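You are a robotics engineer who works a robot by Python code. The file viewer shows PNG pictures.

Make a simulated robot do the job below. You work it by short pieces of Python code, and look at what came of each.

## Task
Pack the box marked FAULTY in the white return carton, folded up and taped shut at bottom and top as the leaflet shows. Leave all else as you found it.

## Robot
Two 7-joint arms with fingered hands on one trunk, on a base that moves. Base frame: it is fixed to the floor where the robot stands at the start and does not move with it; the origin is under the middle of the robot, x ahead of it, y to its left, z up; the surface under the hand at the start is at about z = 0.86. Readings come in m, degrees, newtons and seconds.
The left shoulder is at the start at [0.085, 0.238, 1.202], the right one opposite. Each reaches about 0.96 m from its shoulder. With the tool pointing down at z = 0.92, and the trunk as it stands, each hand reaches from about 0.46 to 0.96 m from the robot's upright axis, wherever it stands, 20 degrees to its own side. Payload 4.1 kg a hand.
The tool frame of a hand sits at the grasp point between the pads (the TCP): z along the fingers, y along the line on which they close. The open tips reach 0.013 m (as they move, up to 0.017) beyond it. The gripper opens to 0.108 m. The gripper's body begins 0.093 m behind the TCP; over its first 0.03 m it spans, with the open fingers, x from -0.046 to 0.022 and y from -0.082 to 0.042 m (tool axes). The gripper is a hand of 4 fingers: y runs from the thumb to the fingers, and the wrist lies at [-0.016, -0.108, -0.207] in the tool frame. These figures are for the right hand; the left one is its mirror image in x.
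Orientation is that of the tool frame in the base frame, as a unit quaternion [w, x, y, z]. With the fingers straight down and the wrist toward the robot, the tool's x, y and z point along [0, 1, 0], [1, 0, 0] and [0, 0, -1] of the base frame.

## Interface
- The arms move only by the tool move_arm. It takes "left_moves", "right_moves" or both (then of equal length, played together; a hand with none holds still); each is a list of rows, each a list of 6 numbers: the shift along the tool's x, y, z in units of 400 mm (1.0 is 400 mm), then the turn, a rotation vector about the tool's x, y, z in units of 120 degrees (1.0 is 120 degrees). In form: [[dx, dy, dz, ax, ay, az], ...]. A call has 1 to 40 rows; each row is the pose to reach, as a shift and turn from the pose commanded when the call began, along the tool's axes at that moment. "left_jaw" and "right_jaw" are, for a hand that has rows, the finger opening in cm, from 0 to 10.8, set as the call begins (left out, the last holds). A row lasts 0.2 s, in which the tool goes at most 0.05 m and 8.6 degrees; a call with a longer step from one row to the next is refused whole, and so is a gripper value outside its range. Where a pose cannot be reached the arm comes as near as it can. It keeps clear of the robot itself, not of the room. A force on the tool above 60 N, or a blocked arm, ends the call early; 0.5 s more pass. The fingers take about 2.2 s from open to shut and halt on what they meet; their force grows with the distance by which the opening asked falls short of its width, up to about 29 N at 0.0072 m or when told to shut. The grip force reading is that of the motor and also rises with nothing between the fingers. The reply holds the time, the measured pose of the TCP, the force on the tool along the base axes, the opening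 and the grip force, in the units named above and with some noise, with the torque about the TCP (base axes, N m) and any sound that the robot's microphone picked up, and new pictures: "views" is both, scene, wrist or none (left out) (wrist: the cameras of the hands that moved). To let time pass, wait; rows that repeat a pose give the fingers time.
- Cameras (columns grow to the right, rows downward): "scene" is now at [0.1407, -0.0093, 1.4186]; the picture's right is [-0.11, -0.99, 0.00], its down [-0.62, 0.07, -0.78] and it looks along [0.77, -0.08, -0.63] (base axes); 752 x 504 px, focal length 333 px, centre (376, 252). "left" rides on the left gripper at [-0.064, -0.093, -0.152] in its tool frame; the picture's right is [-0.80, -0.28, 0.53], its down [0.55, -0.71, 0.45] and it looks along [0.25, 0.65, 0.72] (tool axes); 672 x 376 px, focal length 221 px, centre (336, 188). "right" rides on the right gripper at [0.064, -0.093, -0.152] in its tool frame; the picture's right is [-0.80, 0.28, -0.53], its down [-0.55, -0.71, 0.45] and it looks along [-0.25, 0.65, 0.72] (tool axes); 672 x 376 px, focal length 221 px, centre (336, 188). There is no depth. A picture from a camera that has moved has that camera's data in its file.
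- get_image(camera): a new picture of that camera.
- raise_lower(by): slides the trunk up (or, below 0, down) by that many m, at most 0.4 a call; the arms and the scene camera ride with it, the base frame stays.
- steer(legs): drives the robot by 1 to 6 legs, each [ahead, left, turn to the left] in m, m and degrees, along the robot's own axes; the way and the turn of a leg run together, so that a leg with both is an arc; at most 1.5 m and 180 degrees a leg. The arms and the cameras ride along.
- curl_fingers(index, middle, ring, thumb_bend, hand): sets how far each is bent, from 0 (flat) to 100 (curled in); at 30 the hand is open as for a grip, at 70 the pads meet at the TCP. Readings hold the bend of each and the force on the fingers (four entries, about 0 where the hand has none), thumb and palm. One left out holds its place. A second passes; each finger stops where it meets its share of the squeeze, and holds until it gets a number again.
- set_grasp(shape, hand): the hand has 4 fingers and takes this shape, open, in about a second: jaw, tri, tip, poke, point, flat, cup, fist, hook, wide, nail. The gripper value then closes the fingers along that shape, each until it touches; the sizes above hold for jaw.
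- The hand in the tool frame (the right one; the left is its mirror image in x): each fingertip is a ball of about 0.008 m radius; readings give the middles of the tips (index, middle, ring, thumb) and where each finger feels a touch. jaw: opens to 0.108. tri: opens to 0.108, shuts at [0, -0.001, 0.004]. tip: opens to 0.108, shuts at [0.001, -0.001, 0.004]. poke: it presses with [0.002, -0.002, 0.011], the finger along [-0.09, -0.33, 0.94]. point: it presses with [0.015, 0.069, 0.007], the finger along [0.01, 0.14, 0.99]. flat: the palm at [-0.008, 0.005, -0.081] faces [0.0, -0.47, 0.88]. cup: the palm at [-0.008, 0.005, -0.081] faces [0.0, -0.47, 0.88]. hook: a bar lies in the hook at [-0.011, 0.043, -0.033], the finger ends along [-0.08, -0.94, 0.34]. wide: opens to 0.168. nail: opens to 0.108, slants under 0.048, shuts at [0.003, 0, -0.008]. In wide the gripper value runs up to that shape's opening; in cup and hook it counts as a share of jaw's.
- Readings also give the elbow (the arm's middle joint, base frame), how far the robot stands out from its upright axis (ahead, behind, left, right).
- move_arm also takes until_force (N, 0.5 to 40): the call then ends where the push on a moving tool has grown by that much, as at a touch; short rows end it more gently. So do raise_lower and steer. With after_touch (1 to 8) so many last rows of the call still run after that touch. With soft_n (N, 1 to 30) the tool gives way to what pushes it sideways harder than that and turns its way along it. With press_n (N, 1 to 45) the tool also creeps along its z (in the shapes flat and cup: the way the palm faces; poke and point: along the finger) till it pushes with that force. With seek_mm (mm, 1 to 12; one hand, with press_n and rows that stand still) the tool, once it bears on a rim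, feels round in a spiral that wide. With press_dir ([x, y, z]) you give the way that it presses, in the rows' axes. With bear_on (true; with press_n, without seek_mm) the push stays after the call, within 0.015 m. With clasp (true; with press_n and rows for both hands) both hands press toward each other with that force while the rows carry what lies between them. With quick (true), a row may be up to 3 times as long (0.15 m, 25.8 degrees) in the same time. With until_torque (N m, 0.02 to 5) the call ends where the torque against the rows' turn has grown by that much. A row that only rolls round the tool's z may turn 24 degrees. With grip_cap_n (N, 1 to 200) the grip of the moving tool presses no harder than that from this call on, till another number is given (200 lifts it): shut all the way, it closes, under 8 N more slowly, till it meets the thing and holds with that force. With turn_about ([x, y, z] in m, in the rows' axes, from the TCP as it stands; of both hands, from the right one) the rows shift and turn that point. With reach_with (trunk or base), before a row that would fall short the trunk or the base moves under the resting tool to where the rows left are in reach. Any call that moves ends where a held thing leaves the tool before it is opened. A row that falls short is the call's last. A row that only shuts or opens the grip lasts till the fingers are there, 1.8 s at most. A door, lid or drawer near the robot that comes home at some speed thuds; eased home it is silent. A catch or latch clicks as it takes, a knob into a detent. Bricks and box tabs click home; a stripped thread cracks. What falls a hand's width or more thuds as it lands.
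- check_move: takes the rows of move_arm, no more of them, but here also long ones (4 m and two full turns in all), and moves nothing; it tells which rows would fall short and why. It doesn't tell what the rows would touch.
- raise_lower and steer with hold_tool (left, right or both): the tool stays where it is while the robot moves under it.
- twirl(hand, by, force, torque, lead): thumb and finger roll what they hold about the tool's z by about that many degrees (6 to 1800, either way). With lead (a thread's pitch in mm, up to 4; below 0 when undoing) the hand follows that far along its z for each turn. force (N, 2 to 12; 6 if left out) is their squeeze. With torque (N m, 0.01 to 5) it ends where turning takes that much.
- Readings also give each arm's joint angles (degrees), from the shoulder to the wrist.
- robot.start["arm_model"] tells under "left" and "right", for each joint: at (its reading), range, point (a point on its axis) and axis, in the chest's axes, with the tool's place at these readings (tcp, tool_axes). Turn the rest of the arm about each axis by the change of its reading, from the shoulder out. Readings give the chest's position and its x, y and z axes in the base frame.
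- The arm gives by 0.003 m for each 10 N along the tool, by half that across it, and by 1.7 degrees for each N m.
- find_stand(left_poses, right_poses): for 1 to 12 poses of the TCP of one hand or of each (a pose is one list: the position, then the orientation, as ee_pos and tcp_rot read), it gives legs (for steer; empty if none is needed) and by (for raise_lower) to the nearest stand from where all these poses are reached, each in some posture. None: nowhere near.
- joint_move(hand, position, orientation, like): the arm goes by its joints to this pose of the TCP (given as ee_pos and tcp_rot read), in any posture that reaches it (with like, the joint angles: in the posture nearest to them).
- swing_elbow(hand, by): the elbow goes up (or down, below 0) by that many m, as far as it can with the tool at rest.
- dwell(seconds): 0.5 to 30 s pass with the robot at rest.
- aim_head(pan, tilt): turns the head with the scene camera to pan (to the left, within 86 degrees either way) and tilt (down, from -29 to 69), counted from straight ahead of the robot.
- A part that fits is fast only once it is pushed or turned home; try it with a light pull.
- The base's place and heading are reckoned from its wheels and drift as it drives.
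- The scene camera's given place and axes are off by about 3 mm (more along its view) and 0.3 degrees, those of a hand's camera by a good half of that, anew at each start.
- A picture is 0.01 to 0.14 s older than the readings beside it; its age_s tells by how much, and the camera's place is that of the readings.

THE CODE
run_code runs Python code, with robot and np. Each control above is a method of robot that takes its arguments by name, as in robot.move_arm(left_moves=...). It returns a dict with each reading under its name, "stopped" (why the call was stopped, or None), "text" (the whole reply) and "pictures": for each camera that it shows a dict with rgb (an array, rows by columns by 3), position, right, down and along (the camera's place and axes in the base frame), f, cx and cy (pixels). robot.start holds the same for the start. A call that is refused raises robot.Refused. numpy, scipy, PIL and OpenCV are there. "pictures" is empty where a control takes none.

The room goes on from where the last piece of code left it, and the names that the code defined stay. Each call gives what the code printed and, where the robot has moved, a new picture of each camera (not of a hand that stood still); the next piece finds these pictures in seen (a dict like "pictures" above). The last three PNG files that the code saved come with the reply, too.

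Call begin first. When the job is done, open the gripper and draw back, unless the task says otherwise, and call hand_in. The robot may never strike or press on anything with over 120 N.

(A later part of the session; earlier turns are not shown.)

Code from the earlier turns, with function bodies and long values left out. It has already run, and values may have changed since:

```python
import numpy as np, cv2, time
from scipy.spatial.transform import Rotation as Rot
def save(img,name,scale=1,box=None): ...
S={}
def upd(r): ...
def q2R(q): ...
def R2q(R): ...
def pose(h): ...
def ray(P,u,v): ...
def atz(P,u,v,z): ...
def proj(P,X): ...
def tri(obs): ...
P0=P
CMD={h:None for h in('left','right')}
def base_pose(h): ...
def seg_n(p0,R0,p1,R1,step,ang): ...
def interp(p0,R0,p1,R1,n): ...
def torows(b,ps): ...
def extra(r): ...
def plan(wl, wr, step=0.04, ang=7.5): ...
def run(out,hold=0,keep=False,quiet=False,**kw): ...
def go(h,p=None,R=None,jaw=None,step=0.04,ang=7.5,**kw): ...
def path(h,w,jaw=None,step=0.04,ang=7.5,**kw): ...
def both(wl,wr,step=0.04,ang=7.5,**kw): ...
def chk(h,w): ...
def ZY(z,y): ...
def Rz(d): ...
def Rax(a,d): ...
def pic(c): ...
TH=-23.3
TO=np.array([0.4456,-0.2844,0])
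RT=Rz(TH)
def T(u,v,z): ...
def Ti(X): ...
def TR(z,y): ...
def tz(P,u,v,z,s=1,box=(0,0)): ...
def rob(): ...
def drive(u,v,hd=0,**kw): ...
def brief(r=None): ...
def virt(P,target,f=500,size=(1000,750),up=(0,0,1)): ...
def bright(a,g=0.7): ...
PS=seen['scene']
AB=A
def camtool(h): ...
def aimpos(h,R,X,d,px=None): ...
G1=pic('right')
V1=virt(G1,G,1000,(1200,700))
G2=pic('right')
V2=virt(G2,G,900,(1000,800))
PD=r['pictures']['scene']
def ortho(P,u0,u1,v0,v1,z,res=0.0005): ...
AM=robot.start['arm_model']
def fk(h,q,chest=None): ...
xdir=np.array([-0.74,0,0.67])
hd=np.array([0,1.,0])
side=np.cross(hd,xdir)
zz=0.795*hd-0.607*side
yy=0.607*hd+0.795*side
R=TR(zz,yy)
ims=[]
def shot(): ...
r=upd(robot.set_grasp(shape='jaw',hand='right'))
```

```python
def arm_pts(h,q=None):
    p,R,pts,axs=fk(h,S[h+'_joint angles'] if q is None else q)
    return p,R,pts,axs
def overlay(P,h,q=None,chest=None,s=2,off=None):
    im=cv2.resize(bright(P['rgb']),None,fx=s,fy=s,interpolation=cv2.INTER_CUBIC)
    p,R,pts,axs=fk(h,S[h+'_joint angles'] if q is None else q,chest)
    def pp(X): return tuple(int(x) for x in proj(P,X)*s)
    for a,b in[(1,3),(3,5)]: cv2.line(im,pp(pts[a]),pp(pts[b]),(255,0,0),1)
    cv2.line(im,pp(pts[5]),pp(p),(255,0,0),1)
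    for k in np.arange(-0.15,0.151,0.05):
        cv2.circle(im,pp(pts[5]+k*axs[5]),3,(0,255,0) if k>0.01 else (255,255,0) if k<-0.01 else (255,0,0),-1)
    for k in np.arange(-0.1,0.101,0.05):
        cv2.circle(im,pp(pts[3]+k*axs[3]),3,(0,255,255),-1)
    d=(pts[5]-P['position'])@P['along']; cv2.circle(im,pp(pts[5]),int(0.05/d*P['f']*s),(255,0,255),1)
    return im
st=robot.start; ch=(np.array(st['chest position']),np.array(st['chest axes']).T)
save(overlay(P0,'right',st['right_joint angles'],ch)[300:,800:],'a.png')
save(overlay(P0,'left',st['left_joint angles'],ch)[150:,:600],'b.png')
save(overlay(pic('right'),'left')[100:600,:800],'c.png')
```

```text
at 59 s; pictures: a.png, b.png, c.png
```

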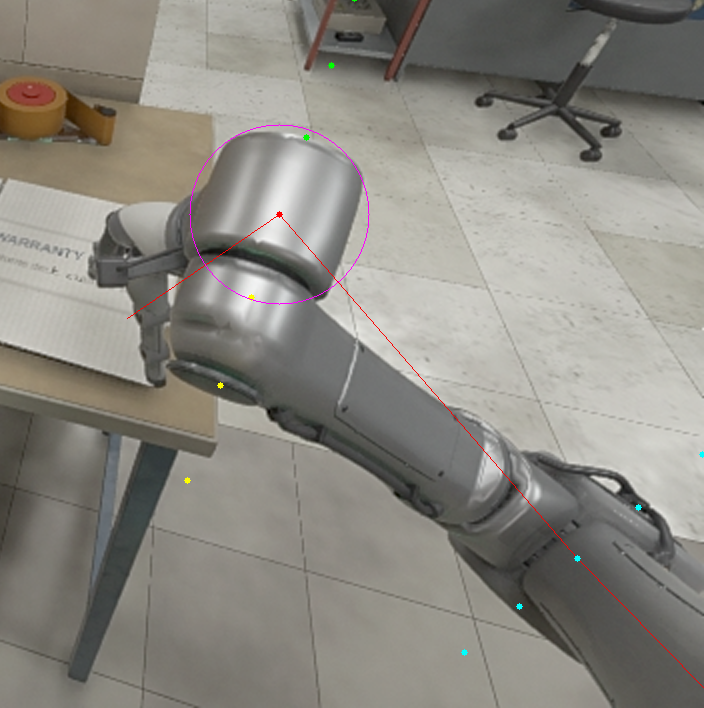

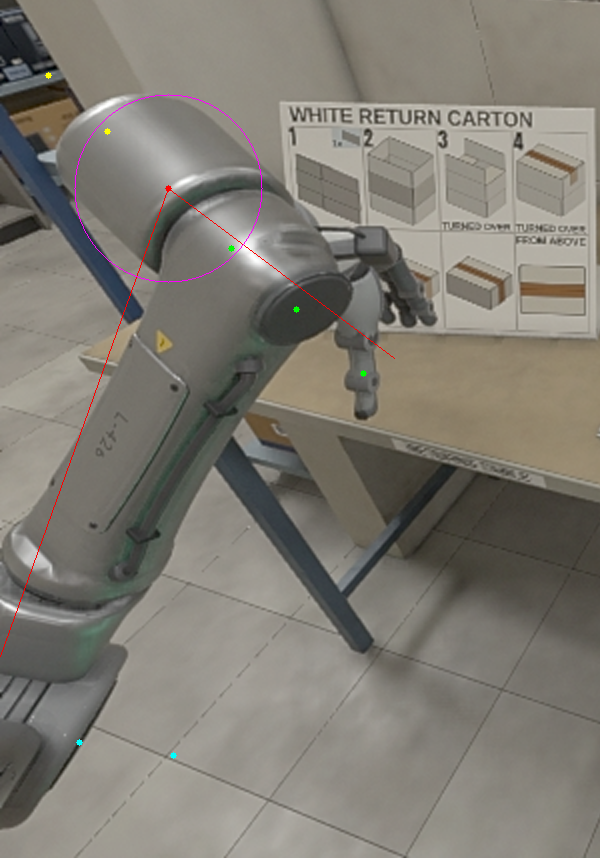

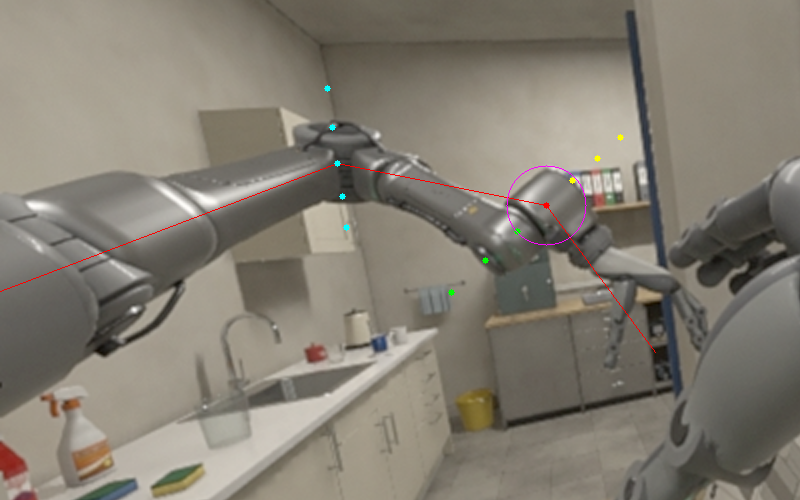

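```python
from scipy.optimize import least_squares
# leaflet corners
LC=[]
for a,b in [((174,372),(290/1.6,315/1.6)),((343,338),(549/1.6,264/1.6))]:
    LC.append(tz(PS,*a,0.86))
for a,b in [((328,228),(298,128.5)),((140,253),(140.5,125.5))]:
    X,e=tri([(PS,*a),(P0,*b)]); print(e); LC.append(Ti(X))
LC=np.array(LC); print(LC)
def rv2R(a,t):
    K=np.array([[0,-a[2],a[1]],[a[2],0,-a[0]],[-a[1],a[0],0]]); return np.eye(3)+np.sin(t)*K+(1-np.cos(t))*K@K
AMn={h:dict(P=np.array(AM[h]['point']),A=np.array(AM[h]['axis'])/np.linalg.norm(AM[h]['axis'],axis=1)[:,None],at=np.array(AM[h]['at']),tcp=np.array(AM[h]['tcp']),Rt=Rot.from_matrix(np.array(AM[h]['tool_axes']).T).as_matrix(),lo=np.array(AM[h]['range'])[:,0],hi=np.array(AM[h]['range'])[:,1]) for h in('left','right')}
def chest_now(): return np.array(S['chest position']),np.array(S['chest axes']).T
def chest_at(u,v,z,hd=0): return T(u,v,z),Rz(TH+hd)
def fk(h,q,chest=None):
    m=AMn[h]; c,C=chest_now() if chest is None else chest
    Rr=C.copy(); t=c.copy(); pts=np.zeros((7,3)); axs=np.zeros((7,3)); dq=np.radians(np.array(q)-m['at'])
    for i in range(7):
        p=Rr@m['P'][i]+t; a=Rr@m['A'][i]; pts[i]=p; axs[i]=a
        Q=rv2R(a,dq[i]); Rr=Q@Rr; t=Q@(t-p)+p
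    return Rr@m['tcp']+t,Rr@m['Rt'],pts,axs
def ik(h,p,R,q0,chest=None,it=60,center=0.02):
    m=AMn[h]; q=np.clip(np.array(q0,float),m['lo'],m['hi']); mid=(m['lo']+m['hi'])/2; hw=(m['hi']-m['lo'])/2
    for k in range(it):
        pp,RR,pts,axs=fk(h,q,chest)
        e=np.r_[p-pp,0.3*Rot.from_matrix(R@RR.T).as_rotvec()]
        if np.linalg.norm(e)<2e-4 and (k>8 or center==0): break
        J=np.vstack([np.cross(axs,pp-pts).T,0.3*axs.T])
        fr=np.ones(7)
        for _ in range(2):
            Jf=J*fr; Ji=Jf.T@np.linalg.inv(Jf@Jf.T+1e-4*np.eye(6)); d=Ji@e
            if k<8: d=d+(np.eye(7)-Ji@Jf)@(-center*5*((q-mid)/hw)**5*fr)
            bl=((q<=m['lo']+1e-6)&(d<0))|((q>=m['hi']-1e-6)&(d>0))
            if not bl.any(): break
            fr[bl]=0
        d=np.degrees(d); d*=min(1,20/max(1e-9,abs(d).max())); q=np.clip(q+d,m['lo'],m['hi'])
    return q,np.linalg.norm(e)
def margin(h,q): m=AMn[h]; return np.minimum(q-m['lo'],m['hi']-q)
HAX=np.array([0,0.607,0.795])
def spheres(h,q,chest=None):
    p,R,pts,axs=fk(h,q,chest); s=-1 if h=='right' else 1; w=pts[5]; e=pts[3]; out=[]
    for t in(0.3,0.55,0.8): out.append((pts[1]+(e-pts[1])*t,0.058,'upper'))
    out.append((e,0.068,'elbow')); f0=e+(w-e)*0.3; f1=w+s*0.065*axs[5]
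    out.append((f0,0.048,'fore'))
    for t in(0.25,0.5,0.75): out.append((f0+(f1-f0)*t+s*axs[5]*0.02*(1-t),0.042,'fore'))
    for k in(-0.012,0.03,0.068): out.append((w+s*k*axs[5],0.05,'wrist'))
    hx=R@HAX; mx=-s
    out+=[(w+0.06*hx,0.04,'flange'),(w+0.09*hx,0.036,'flange'),(p+R@[0.064*mx,-0.095,-0.155],0.022,'cam'),(p+R@[-0.012*mx,-0.025,-0.11],0.036,'palm'),(p+R@[-0.012*mx,0.012,-0.088],0.03,'palm')]
    return out
def dbox(X,lo,hi):
    d=np.maximum(np.array(lo)-X,X-np.array(hi)); return np.linalg.norm(np.maximum(d,0))+min(d.max(),0)
e1=LC[1]-LC[0]; Lw=np.linalg.norm(e1); e1/=Lw; e2=(LC[3]-LC[0]+LC[2]-LC[1])/2; e2-=e1*(e1@e2); Lh=np.linalg.norm(e2); e2/=Lh; LM=np.array([e1,e2,np.cross(e1,e2)]); print(Lw,Lh,LM)
OBS={'table':lambda X:dbox(X,[0,0,0.82],[0.6,1.185,0.86]),'wall':lambda X:dbox(X,[0.62,0.11,0],[0.9,1.6,3]),'lwall':lambda X:dbox(X,[0.12,1.2,0],[0.9,1.4,3]),
 'alarm':lambda X:dbox(X,[0.56,0.49,1.31],[0.62,0.62,1.46]),'leaflet':lambda X:dbox(LM@(X-LC[0]),[0,0,-0.004],[Lw,Lh,0.004])}
def clear(h,q,chest=None,obs=None,n=2):
    res=[]
    for c,r_,nm in spheres(h,q,chest):
        X=Ti(c)
        for k,f in {**OBS,**(obs or {})}.items(): res.append((round(float(f(X)-r_),3),nm,k))
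    res.sort(); out=[];seen_=set()
    for x in res:
        if x[2] not in seen_: out.append(x); seen_.add(x[2])
        if len(out)>=n: break
    return out
rng=np.random.default_rng(0)
def sols(h,p,R,chest=None,n=25):
    m=AMn[h]; out=[]
    for i in range(n):
        q0=m['lo']+(m['hi']-m['lo'])*rng.random(7); q0[:4]=np.array([30,35,-10,100])+rng.normal(size=4)*[30,20,50,15]
        q,e=ik(h,p,R,q0,chest)
        if e<1e-3 and all(abs(q-o).max()>25 for o in out): out.append(q)
    return sorted(out,key=lambda q:-margin(h,q).min())
def show(h,q,chest=None,obs=None):
    pts=fk(h,q,chest)[2]; print(h[0],q.round(0),'m',margin(h,q).min().round(0),'elb',Ti(pts[3]).round(2),'wr',Ti(pts[5]).round(2),clear(h,q,chest,obs))
def track(h,ws,q0,chest=None,obs=None,verbose=True):
    q=np.array(q0,float); p0,R0=fk(h,q,chest)[:2]; worst=(9,)
    for p,R in ws:
        p=np.array(p,float); me=0; wc=(9,); mm=999
        for pi,Ri in interp(p0,R0,p,R,seg_n(p0,R0,p,R,0.03,8)):
            q,e=ik(h,pi,Ri,q,chest,center=0.01); me=max(me,e); wc=min(wc,clear(h,q,chest,obs)[0]); mm=min(mm,margin(h,q).min())
        p0,R0=p,R
        if verbose: print(h[0],Ti(p).round(3),q.round(0),'m',round(mm),'err',round(me,3),'elb',Ti(fk(h,q,chest)[2][3]).round(2),wc)
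    return q
for q in sols('left',T(0.10,0.75,1.22),TR([0,-0.3,-1],[1,-0.5,0])): show('left',q)
al=tri([(PS,333,80),(AB,590,62)]); print(al,Ti(al[0]))
```

```text
[[-0.5, 0.7], [0.6, -0.6]]
[[-1.3, 1.3], [1.3, -0.8]]
[[0.1458 0.9516 0.86  ]
 [0.2443 0.5417 0.86  ]
 [0.3714 0.571  1.1329]
 [0.2828 0.9827 1.1289]]
0.42155675795584807 0.30287428125111093 [[ 0.2335 -0.9723  0.    ]
 [ 0.4348  0.1044  0.8944]
 [-0.8697 -0.2089  0.4472]]
l [  15.   36.   14.  138.   67. -100.   20.] m 6.0 elb [-0.2   0.92  1.13] wr [0.01 0.87 1.4 ] [(0.233, 'palm', 'leaflet'), (0.272, 'elbow', 'table')]
l [  9.  70.  -3. 138.  73. -63.  31.] m 6.0 elb [-0.26  1.05  1.29] wr [0.01 0.87 1.4 ] [(0.233, 'palm', 'leaflet'), (0.289, 'wrist', 'lwall')]
l [ -38.  140.   19.  120. -158.   -7.  -67.] m 6.0 elb [-0.19  0.95  1.66] wr [0.01 0.87 1.4 ] [(0.233, 'palm', 'leaflet'), (0.296, 'wrist', 'lwall')]
l [-35. 142.  11. 134. 125.  10.   7.] m 5.0 elb [-0.19  0.94  1.67] wr [0.01 0.87 1.4 ] [(0.233, 'palm', 'leaflet'), (0.288, 'wrist', 'lwall')]
l [ 47. 101. -63. 139.  66. -25.  47.] m 5.0 elb [-0.26  1.06  1.5 ] wr [0.01 0.87 1.4 ] [(0.233, 'palm', 'leaflet'), (0.291, 'wrist', 'lwall')]
l [-37. 138.  20. 128. 161.   1. -27.] m 3.0 elb [-0.2   0.96  1.66] wr [0.01 0.87 1.4 ] [(0.233, 'palm', 'leaflet'), (0.29, 'wrist', 'lwall')]
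l [108.  -5. 133. 139. 119. 112.  48.] m 3.0 elb [0.04 0.54 1.5 ] wr [0.01 0.87 1.4 ] [(0.233, 'palm', 'leaflet'), (0.291, 'wrist', 'lwall')]
l [  22.   25.   31.  118. -120.  112.  172.] m 0.0 elb [-0.16  0.86  1.11] wr [0.01 0.87 1.4 ] [(0.233, 'elbow', 'table'), (0.233, 'palm', 'leaflet')]
l [ 117.   99. -147.  136.   38.   -9.   71.] m 0.0 elb [-0.23  1.04  1.57] wr [0.01 0.87 1.4 ] [(0.233, 'palm', 'leaflet'), (0.295, 'wrist', 'lwall')]
l [ 78. 100. -98. 119. -63.  19. 172.] m 0.0 elb [-0.24  1.05  1.53] wr [0.01 0.87 1.4 ] [(0.233, 'palm', 'leaflet'), (0.236, 'wrist', 'lwall')]
(array([ 1.2258, -0.0087,  1.3973]), [[-1.5, 1.4], [5.2, 0.5]]) [0.6075 0.5618 1.3973]
at 59 s; pictures: none, as the robot has not moved
```

```python
OBS['alarm']=lambda X:dbox(X,[0.56,0.49,1.31],[0.62,0.63,1.48])
FD=np.array([0,0.88,0.47]);FD/=np.linalg.norm(FD); ND=np.array([0,-FD[2],FD[1]])
def FN(f,n):
    f=np.array(f,float);f/=np.linalg.norm(f);n=np.array(n,float);n-=f*(f@n);n/=np.linalg.norm(n)
    return TR(FD[2]*f+FD[1]*n,FD[1]*f-FD[2]*n)
MT={'right':np.array([-0.0119,0.1089,-0.0146]),'left':np.array([0.0119,0.1089,-0.0146])}
def at(X,R,off): return T(*X)-R@np.array(off),R
def c_(d): return np.cos(np.radians(d))
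def s_(d): return np.sin(np.radians(d))
ch=chest_at(-0.42,0.22,1.33)
RL=FN([0.3,-0.75,-0.6],[0,0,-1]); RR=FN([0,0.5,-0.866],[0,1,0])
for X in [(0.21,0.47,0.868),(0.21,0.39,0.868)]:
    for q in sols('left',*at(X,RL,MT['left']),ch)[:3]: show('left',q,ch)
for X in [(0.185,-0.02,0.84),(0.19,0.15,1.0)]:
    for q in sols('right',*at(X,RR,MT['right']),ch)[:3]: show('right',q,ch)
print(S['right_joint angles'],S['chest position'])
```

```text
l [ 45.  64. -72.  74. -66.  45. 111.] m 61.0 elb [-0.13  0.76  1.23] wr [0.14 0.64 1.09] [(0.064, 'palm', 'leaflet'), (0.065, 'palm', 'table')]
l [ 28.  53. -32.  72. -93.  66. 115.] m 49.0 elb [-0.17  0.74  1.14] wr [0.14 0.64 1.09] [(0.064, 'palm', 'leaflet'), (0.065, 'palm', 'table')]
l [ 36.  63. -54.  97.  86. -53. -38.] m 47.0 elb [-0.16  0.77  1.2 ] wr [0.14 0.64 1.09] [(0.064, 'palm', 'leaflet'), (0.065, 'palm', 'table')]
l [ 54.  61. -84.  79. -69.  37. 123.] m 49.0 elb [-0.09  0.74  1.25] wr [0.14 0.56 1.09] [(0.065, 'palm', 'table'), (0.092, 'wrist', 'leaflet')]
l [  30.   48.  -36.   78. -100.   65.  126.] m 46.0 elb [-0.15  0.71  1.12] wr [0.14 0.56 1.09] [(0.065, 'palm', 'table'), (0.09, 'wrist', 'leaflet')]
l [ 38.  57. -56. 102.  75. -53. -25.] m 42.0 elb [-0.14  0.74  1.18] wr [0.14 0.56 1.09] [(0.065, 'palm', 'table'), (0.093, 'palm', 'leaflet')]
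r [  40.   55.  -65.   61.  -39.   63. -109.] m 52.0 elb [-0.12 -0.29  1.17] wr [ 0.18 -0.22  1.05] [(0.092, 'palm', 'table'), (0.432, 'cam', 'wall')]
r [  32.   47.  -39.   58.  -61.   74. -102.] m 41.0 elb [-0.14 -0.27  1.12] wr [ 0.18 -0.22  1.05] [(0.092, 'palm', 'table'), (0.432, 'cam', 'wall')]
r [ 40.  56. -51.  80. 126. -61.  95.] m 38.0 elb [-0.12 -0.3   1.19] wr [ 0.18 -0.22  1.05] [(0.092, 'palm', 'table'), (0.432, 'cam', 'wall')]
r [ 71.  59. -93.  89. -24.  39. -93.] m 54.0 elb [-0.05 -0.27  1.32] wr [ 0.19 -0.05  1.21] [(0.204, 'palm', 'table'), (0.348, 'cam', 'wall')]
r [ 40.  40. -31.  81. -78.  73. -65.] m 42.0 elb [-0.09 -0.22  1.13] wr [ 0.19 -0.05  1.21] [(0.204, 'palm', 'table'), (0.348, 'cam', 'wall')]
r [ 69.  60. -75. 103. 130. -39. 122.] m 34.0 elb [-0.05 -0.27  1.32] wr [ 0.19 -0.05  1.21] [(0.204, 'palm', 'table'), (0.348, 'cam', 'wall')]
[49.8, 58.2, -40.8, 132.5, 121.7, -21.5, 5.8] [0.2608, 0.2878, 1.417]
at 59 s; pictures: none, as the robot has not moved
```

```python
def jm(h,p,R,like):
    r=upd(robot.joint_move(hand=h,position=[float(x) for x in p],orientation=R2q(R),like=[float(x) for x in like])); CMD[h]=None
    brief(r); print(S[h+'_joint angles']); return r
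def grasp(h,sh):
    r=upd(robot.set_grasp(shape=sh,hand=h)); return r
def head(pan,tilt):
    r=upd(robot.aim_head(pan=pan,tilt=tilt)); return r['pictures']['scene']
def lift(by,**kw):
    r=upd(robot.raise_lower(by=float(by),**kw)); CMD['left']=CMD['right']=None; print('chest',Ti(S['chest position']),r['stopped']); return r
def tips(h):
    p,R=pose(h); return np.array([Ti(p+R@np.array(t)) for t in S[h+'_fingertips']])
r=drive(-0.44,0.22,0)
pr,_=at((0.185,-0.05,1.10),RR,MT['right'])
q=track('right',[(T(0.1,0.05,1.25),pose('right')[1]),(pr,RR)],S['right_joint angles'])
pl,_=at((0.19,0.47,1.12),RL,MT['left'])
for q in sols('left',pl,RL)[:4]: show('left',q)
```

```text
robot (array([-0.4397,  0.2176]), 0.0) None
r [0.1  0.05 1.25] [ 26.  44.  -6. 102. 130. -71. -18.] m 15 err 0.0 elb [-0.18 -0.27  1.19] (0.383, 'flange', 'table')
r [ 0.197 -0.039  1.209] [ 38.  60. -25.  90. 119. -79. 115.] m 35 err 0.0 elb [-0.15 -0.32  1.29] (0.324, 'palm', 'table')
l [ 69.  79. -90.  89. -55.  47. 117.] m 55.0 elb [-0.15  0.79  1.46] wr [0.12 0.64 1.34] [(0.194, 'palm', 'leaflet'), (0.317, 'palm', 'table')]
l [ 51.  76. -61.  87. -69.  59. 124.] m 48.0 elb [-0.17  0.79  1.39] wr [0.12 0.64 1.34] [(0.194, 'palm', 'leaflet'), (0.317, 'palm', 'table')]
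l [ 45.  75. -49. 110.  96. -61. -29.] m 34.0 elb [-0.18  0.8   1.38] wr [0.12 0.64 1.34] [(0.194, 'palm', 'leaflet'), (0.317, 'palm', 'table')]
l [ 31.  56. -16.  85. -96.  86. 128.] m 29.0 elb [-0.18  0.75  1.26] wr [0.12 0.64 1.34] [(0.194, 'palm', 'leaflet'), (0.317, 'palm', 'table')]
at 62 s; pictures: scene, right, left
```

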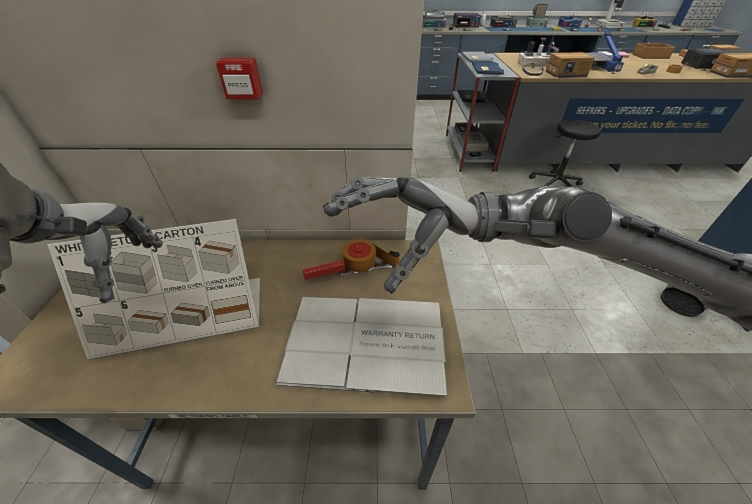

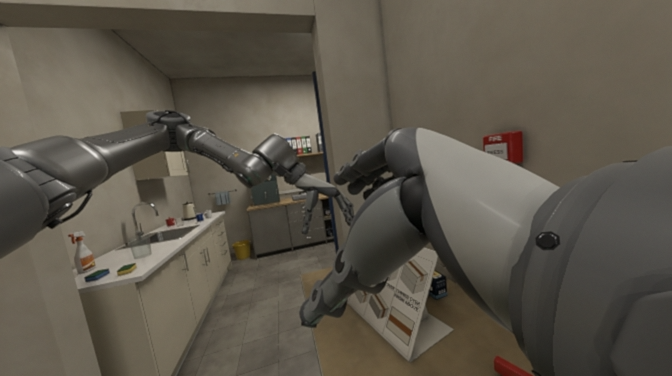

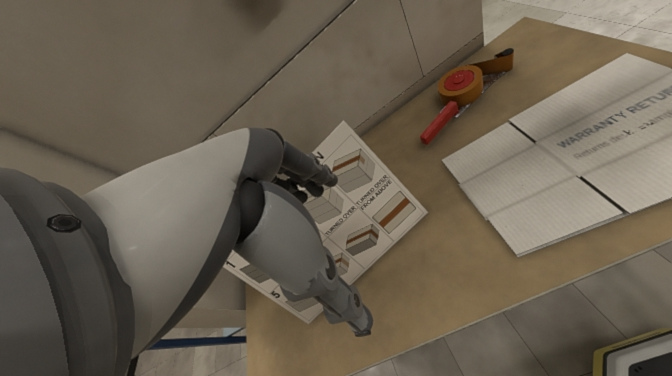

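```python
r=path('right',[(T(0.1,0.05,1.25),None),(pr,RR)]); print(S['right_joint angles'])
pl,_=at((0.16,0.44,1.16),RL,MT['left'])
r=jm('left',pl,RL,[40,65,-40,110,96,-61,-29])
grasp('left','flat');grasp('right','flat')
lift(-0.08)
print(tips('left'),tips('right'))
PS=head(0,50)
save(ortho(PS,-0.03,0.40,-0.05,0.55,0.863),'a.png')
```

```text
l p [0.0841 0.6199 1.2503] z [-0. -0. -1.] y [ 1.  0. -0.] F [ 0.9  0.3 -0.4] T [-0.01 -0.04  0.01] op 0.1076 g 0.1 ff [0.1, 0.0, 0.0, 0.0, 0.1, 0.0]
r p [ 0.1974 -0.0378  1.2107] z [0.   1.   0.03] y [-0.    0.03 -1.  ] F [-0.2  0.1 -0.7] T [ 0.02 -0.    0.01] op 0.1039 g 0.2 ff [0.0, 0.0, 0.1, 0.0, 0.0, 0.1]
  + right joints allow a turn about the tool's z of : [60.0, -190.0]
[60.5, 73.4, -65.0, 88.8, 144.1, -62.2, 99.1]
l p [0.1087 0.5368 1.1611] z [-0.06  0.14 -0.99] y [ 0.37 -0.92 -0.15] F [0.7 0.2 0.2] T [-0.02 -0.02 -0.02] op 0.1076 g 0.0 ff [0.0, 0.0, 0.0, 0.1, 0.1, 0.0]
r p [ 0.1959 -0.0378  1.2092] z [0.   1.   0.03] y [-0.    0.03 -1.  ] F [-0.4 -0.4 -0.3] T [-0.04 -0.02  0.01] op 0.1039 g 0.0 ff [0.0, 0.1, 0.0, 0.0, 0.1, 0.1]
[38.5, 74.4, -35.1, 120.1, 92.4, -69.1, -20.0]
chest [-0.4344  0.2198  1.3346] None
[[0.1364 0.4319 1.093 ]
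 [0.162  0.4325 1.0867]
 [0.18   0.4488 1.0928]
 [0.1172 0.4773 1.1045]] [[ 0.2088 -0.0576  1.0276]
 [ 0.1855 -0.0556  1.015 ]
 [ 0.1621 -0.0593  1.0244]
 [ 0.2114 -0.0671  1.075 ]]
at 76 s; pictures: scene, right, left, a.png
```

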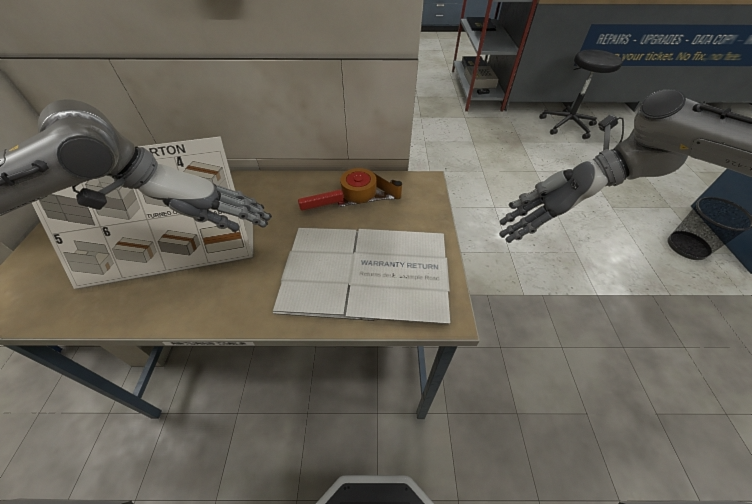

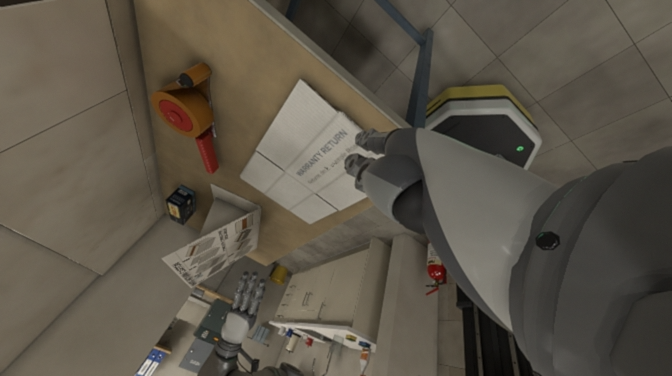

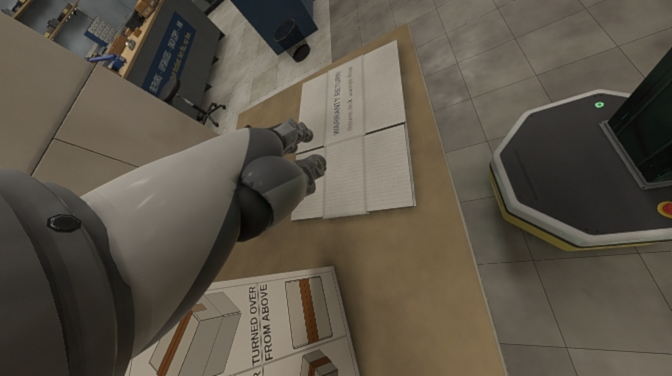

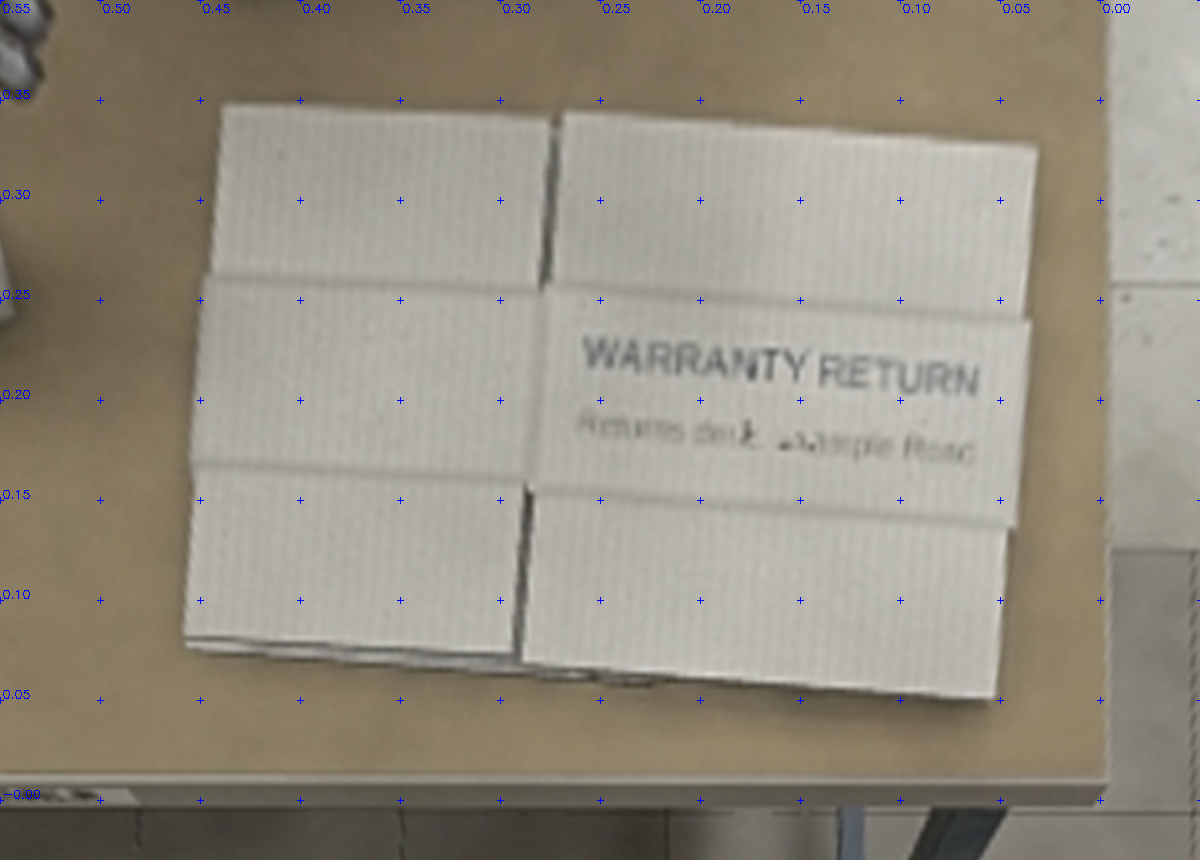

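```python
r=both([at((0.213,0.475,0.89),RL,MT['left'])],[at((0.185,-0.07,0.84),RR,MT['right'])])
print(tips('left'),tips('right'))
p,_=pose('left')
r=go('left',p+[0,0,-0.04],RL,step=0.004,until_force=3)
print(tips('left'))
A=pic('right'); V=virt(A,T(0.2,0.15,0.87),700,(1200,600)); save(bright(V['rgb']),'a.png')
A2=pic('left'); V=virt(A2,T(0.15,0.33,0.87),800,(1200,700)); save(bright(V['rgb']),'b.png')
```

```text
l p [0.1606 0.5739 0.8898] z [-0.05  0.14 -0.99] y [ 0.37 -0.92 -0.15] F [0.1 1.1 0.1] T [ 0.02 -0.01 -0.02] op 0.1033 g 0.1 ff [0.0, 0.1, 0.1, 0.0, 0.1, 0.0]
r p [ 0.1986 -0.058   0.9501] z [0.   1.   0.03] y [-0.    0.03 -1.  ] F [0.2 0.6 0.2] T [-0.01 -0.01 -0.03] op 0.0002 g 0.0 ff [0.0, 0.0, 0.1, 0.0, 0.1, 0.0]
  + left joints allow a turn about the tool's z of : [150.0, -250.0]
  + right joints allow a turn about the tool's z of : [30.0, -130.0]
[[0.1887 0.47   0.9005]
 [0.2143 0.4706 0.8942]
 [0.2323 0.4869 0.9003]
 [0.1695 0.5153 0.912 ]] [[ 0.2106 -0.0775  0.8479]
 [ 0.1873 -0.0755  0.8353]
 [ 0.1635 -0.0801  0.8442]
 [ 0.2133 -0.087   0.8953]]
l p [0.1604 0.5729 0.8607] z [-0.05  0.13 -0.99] y [ 0.37 -0.92 -0.14] F [0.2 1.1 2.2] T [-0.21 -0.08  0.  ] op 0.1033 g 0.0 ff [0.0, 1.7, 0.1, 0.0, 0.0, 0.0]
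r p [ 0.1988 -0.0583  0.9503] z [0.   1.   0.04] y [-0.    0.04 -1.  ] F [-1.2  0.  -0.1] T [0.01 0.01 0.  ] op 0.0002 g 0.0 ff [0.0, 0.1, 0.0, 0.1, 0.0, 0.0]
STOPPED stopped in row 10 (left hand): the force on the tool changed by as much as was asked; the commanded pose now lies on the row's line, as far along as the tool got
  + left_touch : [None, [0.0119, 0.1161, -0.016], None, None]
  + left joints allow a turn about the tool's z of : [150.0, -250.0]
  + stopped in row 10 (left hand) : the force on the tool changed by as much as was asked; the commanded pose now lies on the row's line, as far along as the tool got
  off left [-0.0006 -0.0009  0.0109] 0.5
[[0.1887 0.4691 0.8723]
 [0.2149 0.4689 0.866 ]
 [0.2323 0.486  0.872 ]
 [0.1693 0.5145 0.8834]]
at 80 s; pictures: scene, right, left, a.png, b.png
```

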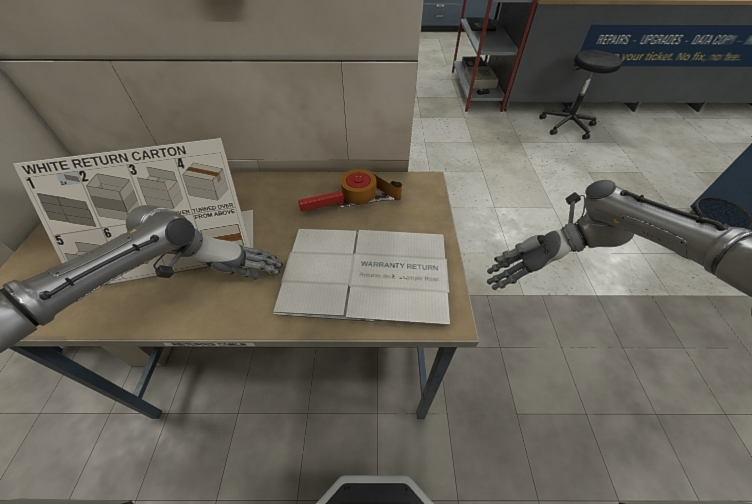

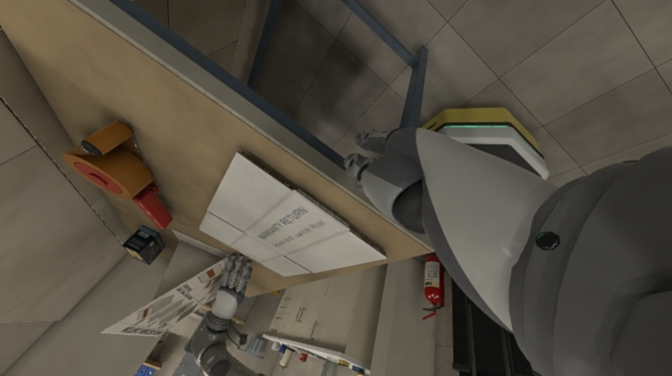

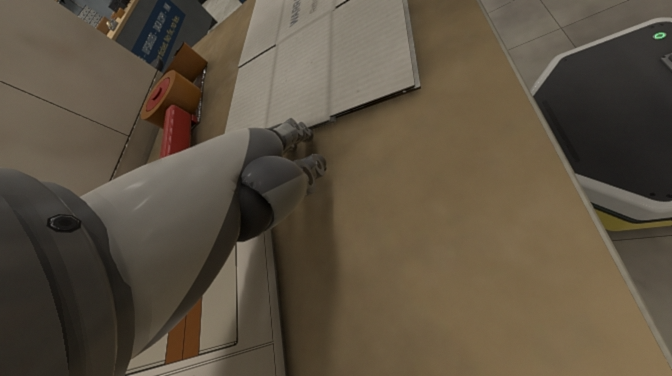

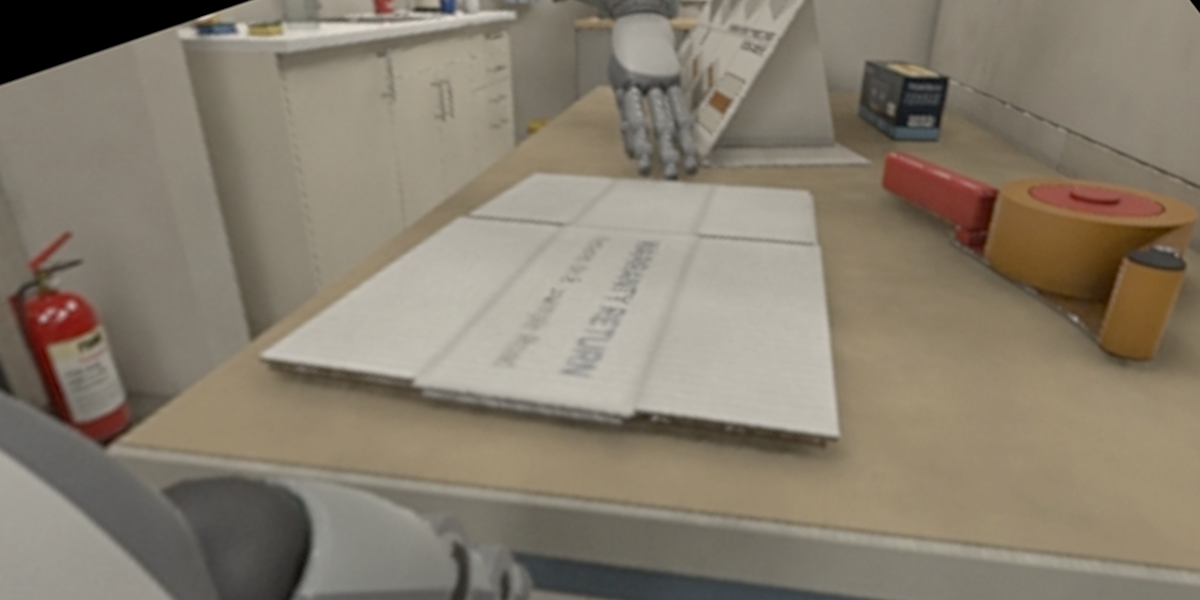

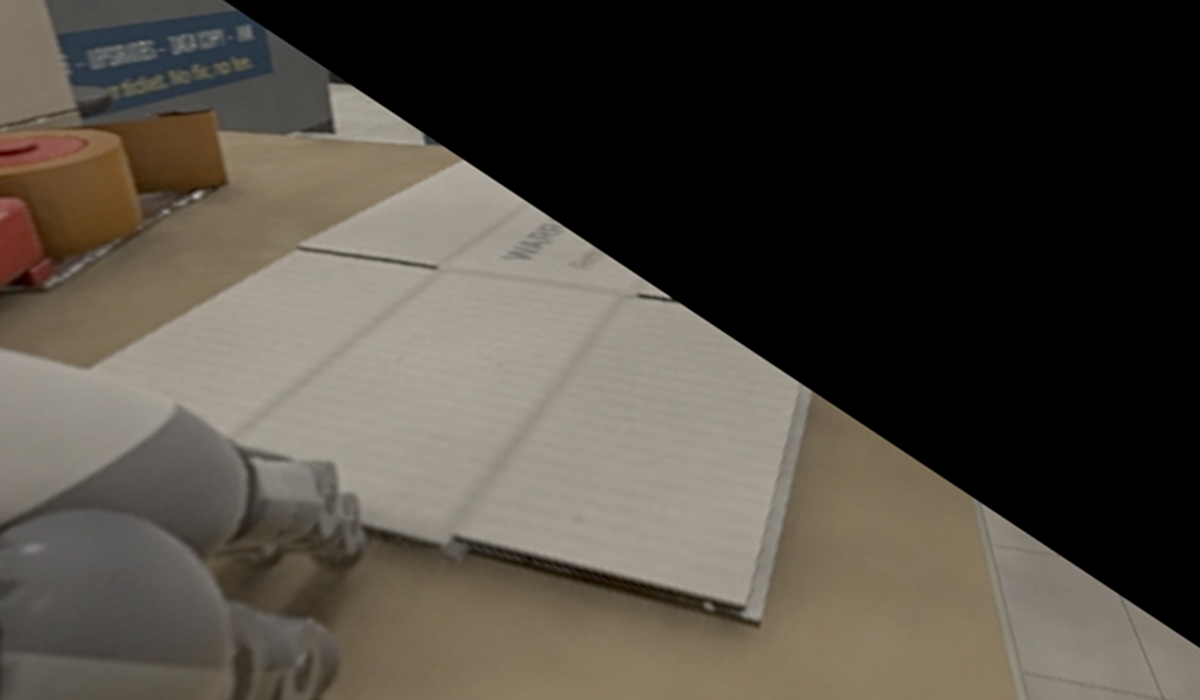

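```python
ZT=0.859
def tip(h,i=1): return np.array(S[h+'_fingertips'][i])
print(S['left_fingertips'],S['right_fingertips'])
MT={h:tip(h) for h in MT}
r=path('left',[at((0.214,0.466,0.8675),RL,MT['left']),at((0.210,0.395,0.8675),RL,MT['left'])],step=0.008)
print(tips('left'))
PS=pic('scene'); save(ortho(PS,-0.03,0.40,-0.12,0.48,0.866),'a.png')
A=pic('right'); V=virt(A,T(0.2,0.05,0.87),600,(1200,600)); save(bright(V['rgb']),'b.png')
```

```text
[[-0.0123, 0.1042, -0.0264], [0.012, 0.1149, -0.0216], [0.0345, 0.1047, -0.0262], [-0.0134, 0.0538, -0.0305]] [[0.0121, 0.1015, -0.0229], [-0.0112, 0.1142, -0.0213], [-0.035, 0.1051, -0.0256], [0.0147, 0.0538, -0.0308]]
l p [0.1552 0.4997 0.8627] z [-0.06  0.14 -0.99] y [ 0.37 -0.92 -0.16] F [-0.2  0.9  0.8] T [-0.03 -0.01  0.07] op 0.1033 g 0.2 ff [0.0, 0.9, 0.1, 0.1, 0.0, 0.0]
r p [ 0.1987 -0.0585  0.9503] z [0.   1.   0.04] y [-0.    0.04 -1.  ] F [-0.5 -0.6  0.1] T [ 0.   -0.03  0.01] op 0.0002 g 0.1 ff [0.0, 0.0, 0.1, 0.0, 0.0, 0.1]
  + left_touch : [None, [0.0095, 0.1195, -0.0183], None, None]
  + left joints allow a turn about the tool's z of : [160.0, -240.0]
[[0.1842 0.396  0.8726]
 [0.2111 0.3946 0.8669]
 [0.2277 0.4132 0.8722]
 [0.1647 0.4411 0.8845]]
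at 83 s; pictures: scene, left, a.png, b.png
```

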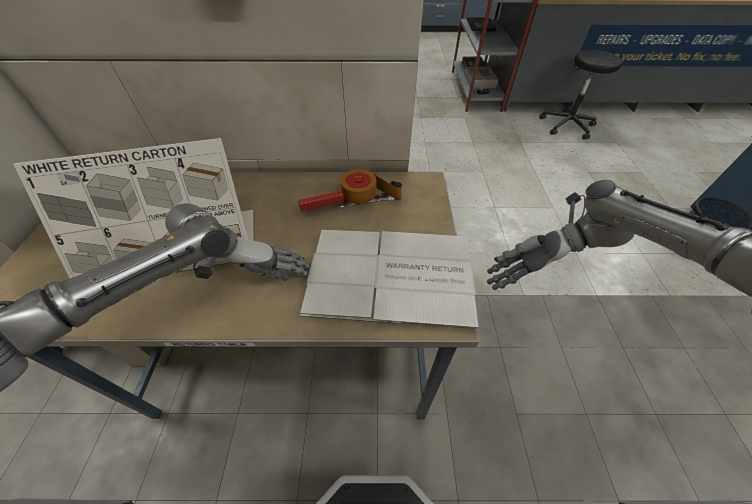

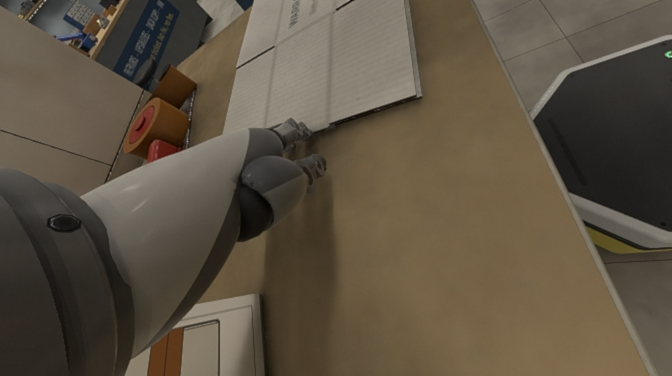

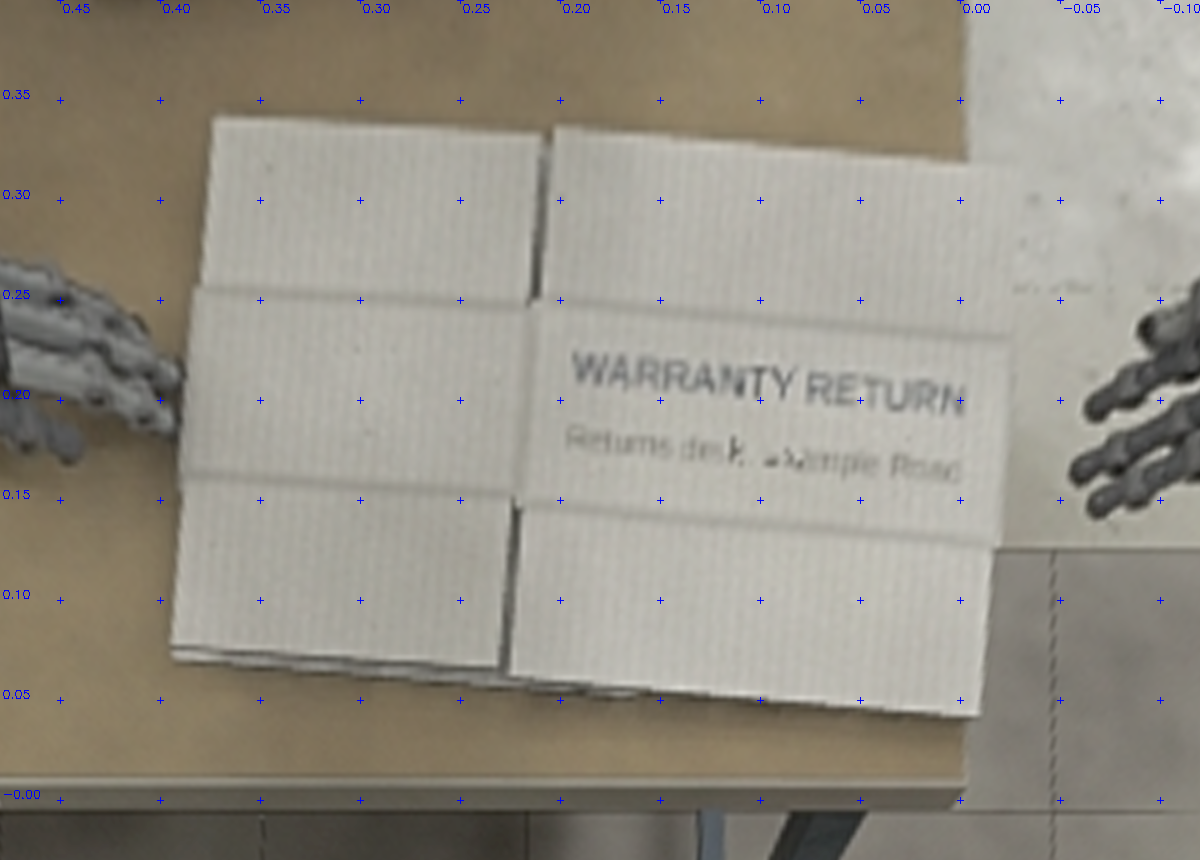

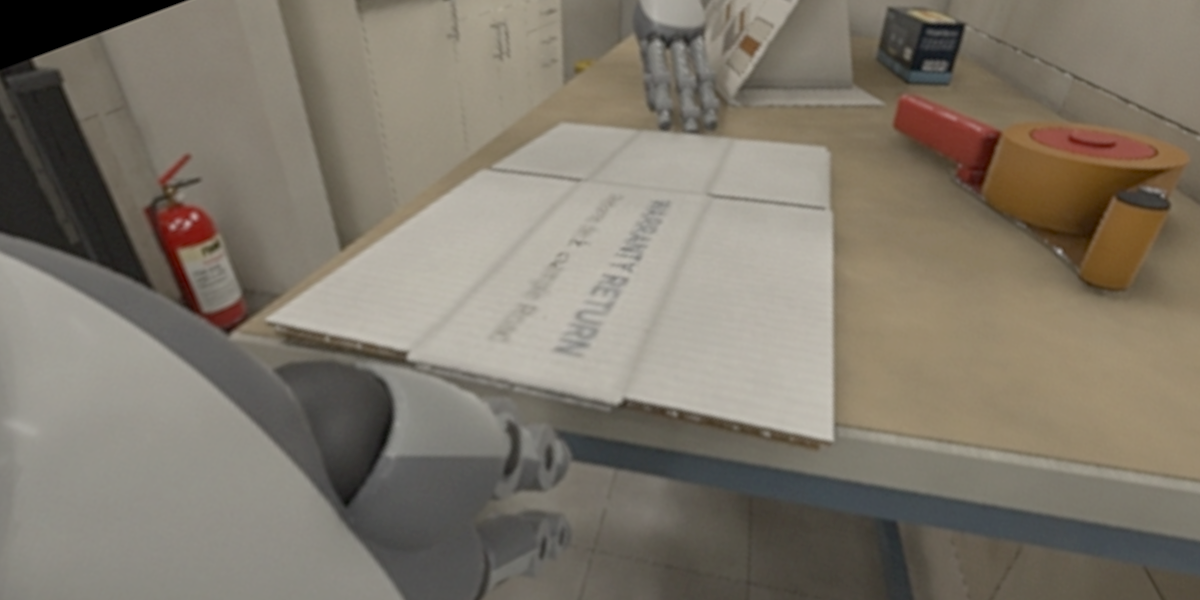

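```python
CA=-3.9; RC=Rz(CA)
RR=RC@FN([0,0.45,-0.89],[0,1,0])
r=go('left',*at((0.210,0.395,0.8645),RL,MT['left']),step=0.004,quiet=True,keep=True)
r=go('right',*at((0.178,-0.045,0.852),RR,MT['right']),step=0.02,quiet=True)
r=go('right',*at((0.180,-0.013,0.852),RR,MT['right']),step=0.004,until_force=2)
print(tips('right'))
A=pic('right'); V=virt(A,T(0.2,0.05,0.87),600,(1200,600)); save(bright(V['rgb']),'b.png')
```

```text
l p [0.1567 0.4975 0.8628] z [-0.04  0.13 -0.99] y [ 0.37 -0.92 -0.14] F [ 0.1 -0.4  2.7] T [-0.22 -0.09  0.09] op 0.1033 g 0.0 ff [0.0, 2.0, 0.1, 0.1, 0.0, 0.1]
r p [ 0.192  -0.0037  0.9646] z [ 0.06  1.   -0.03] y [-0.   -0.03 -1.  ] F [-0.5  0.2 -0.7] T [-0.02  0.    0.  ] op 0.0002 g 0.0 ff [1.0, 0.1, 0.1, 0.1, 0.0, 0.0]
STOPPED stopped in row 7 (right hand): the force on the tool changed by as much as was asked; the commanded pose now lies on the row's line, as far along as the tool got
  + left_touch : [None, [0.0095, 0.1159, -0.0146], None, None]
  + right_touch : [[0.012, 0.0992, -0.0184], None, None, None]
  + right joints allow a turn about the tool's z of : [60.0, -160.0]
  + stopped in row 7 (right hand) : the force on the tool changed by as much as was asked; the commanded pose now lies on the row's line, as far along as the tool got
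  off right [-0.0061 -0.0124 -0.0011] 0.3
[[ 0.2019 -0.031   0.8638]
 [ 0.179  -0.0271  0.851 ]
 [ 0.155  -0.0297  0.8603]
 [ 0.2045 -0.0368  0.9116]]
at 87 s; pictures: scene, right, b.png
```

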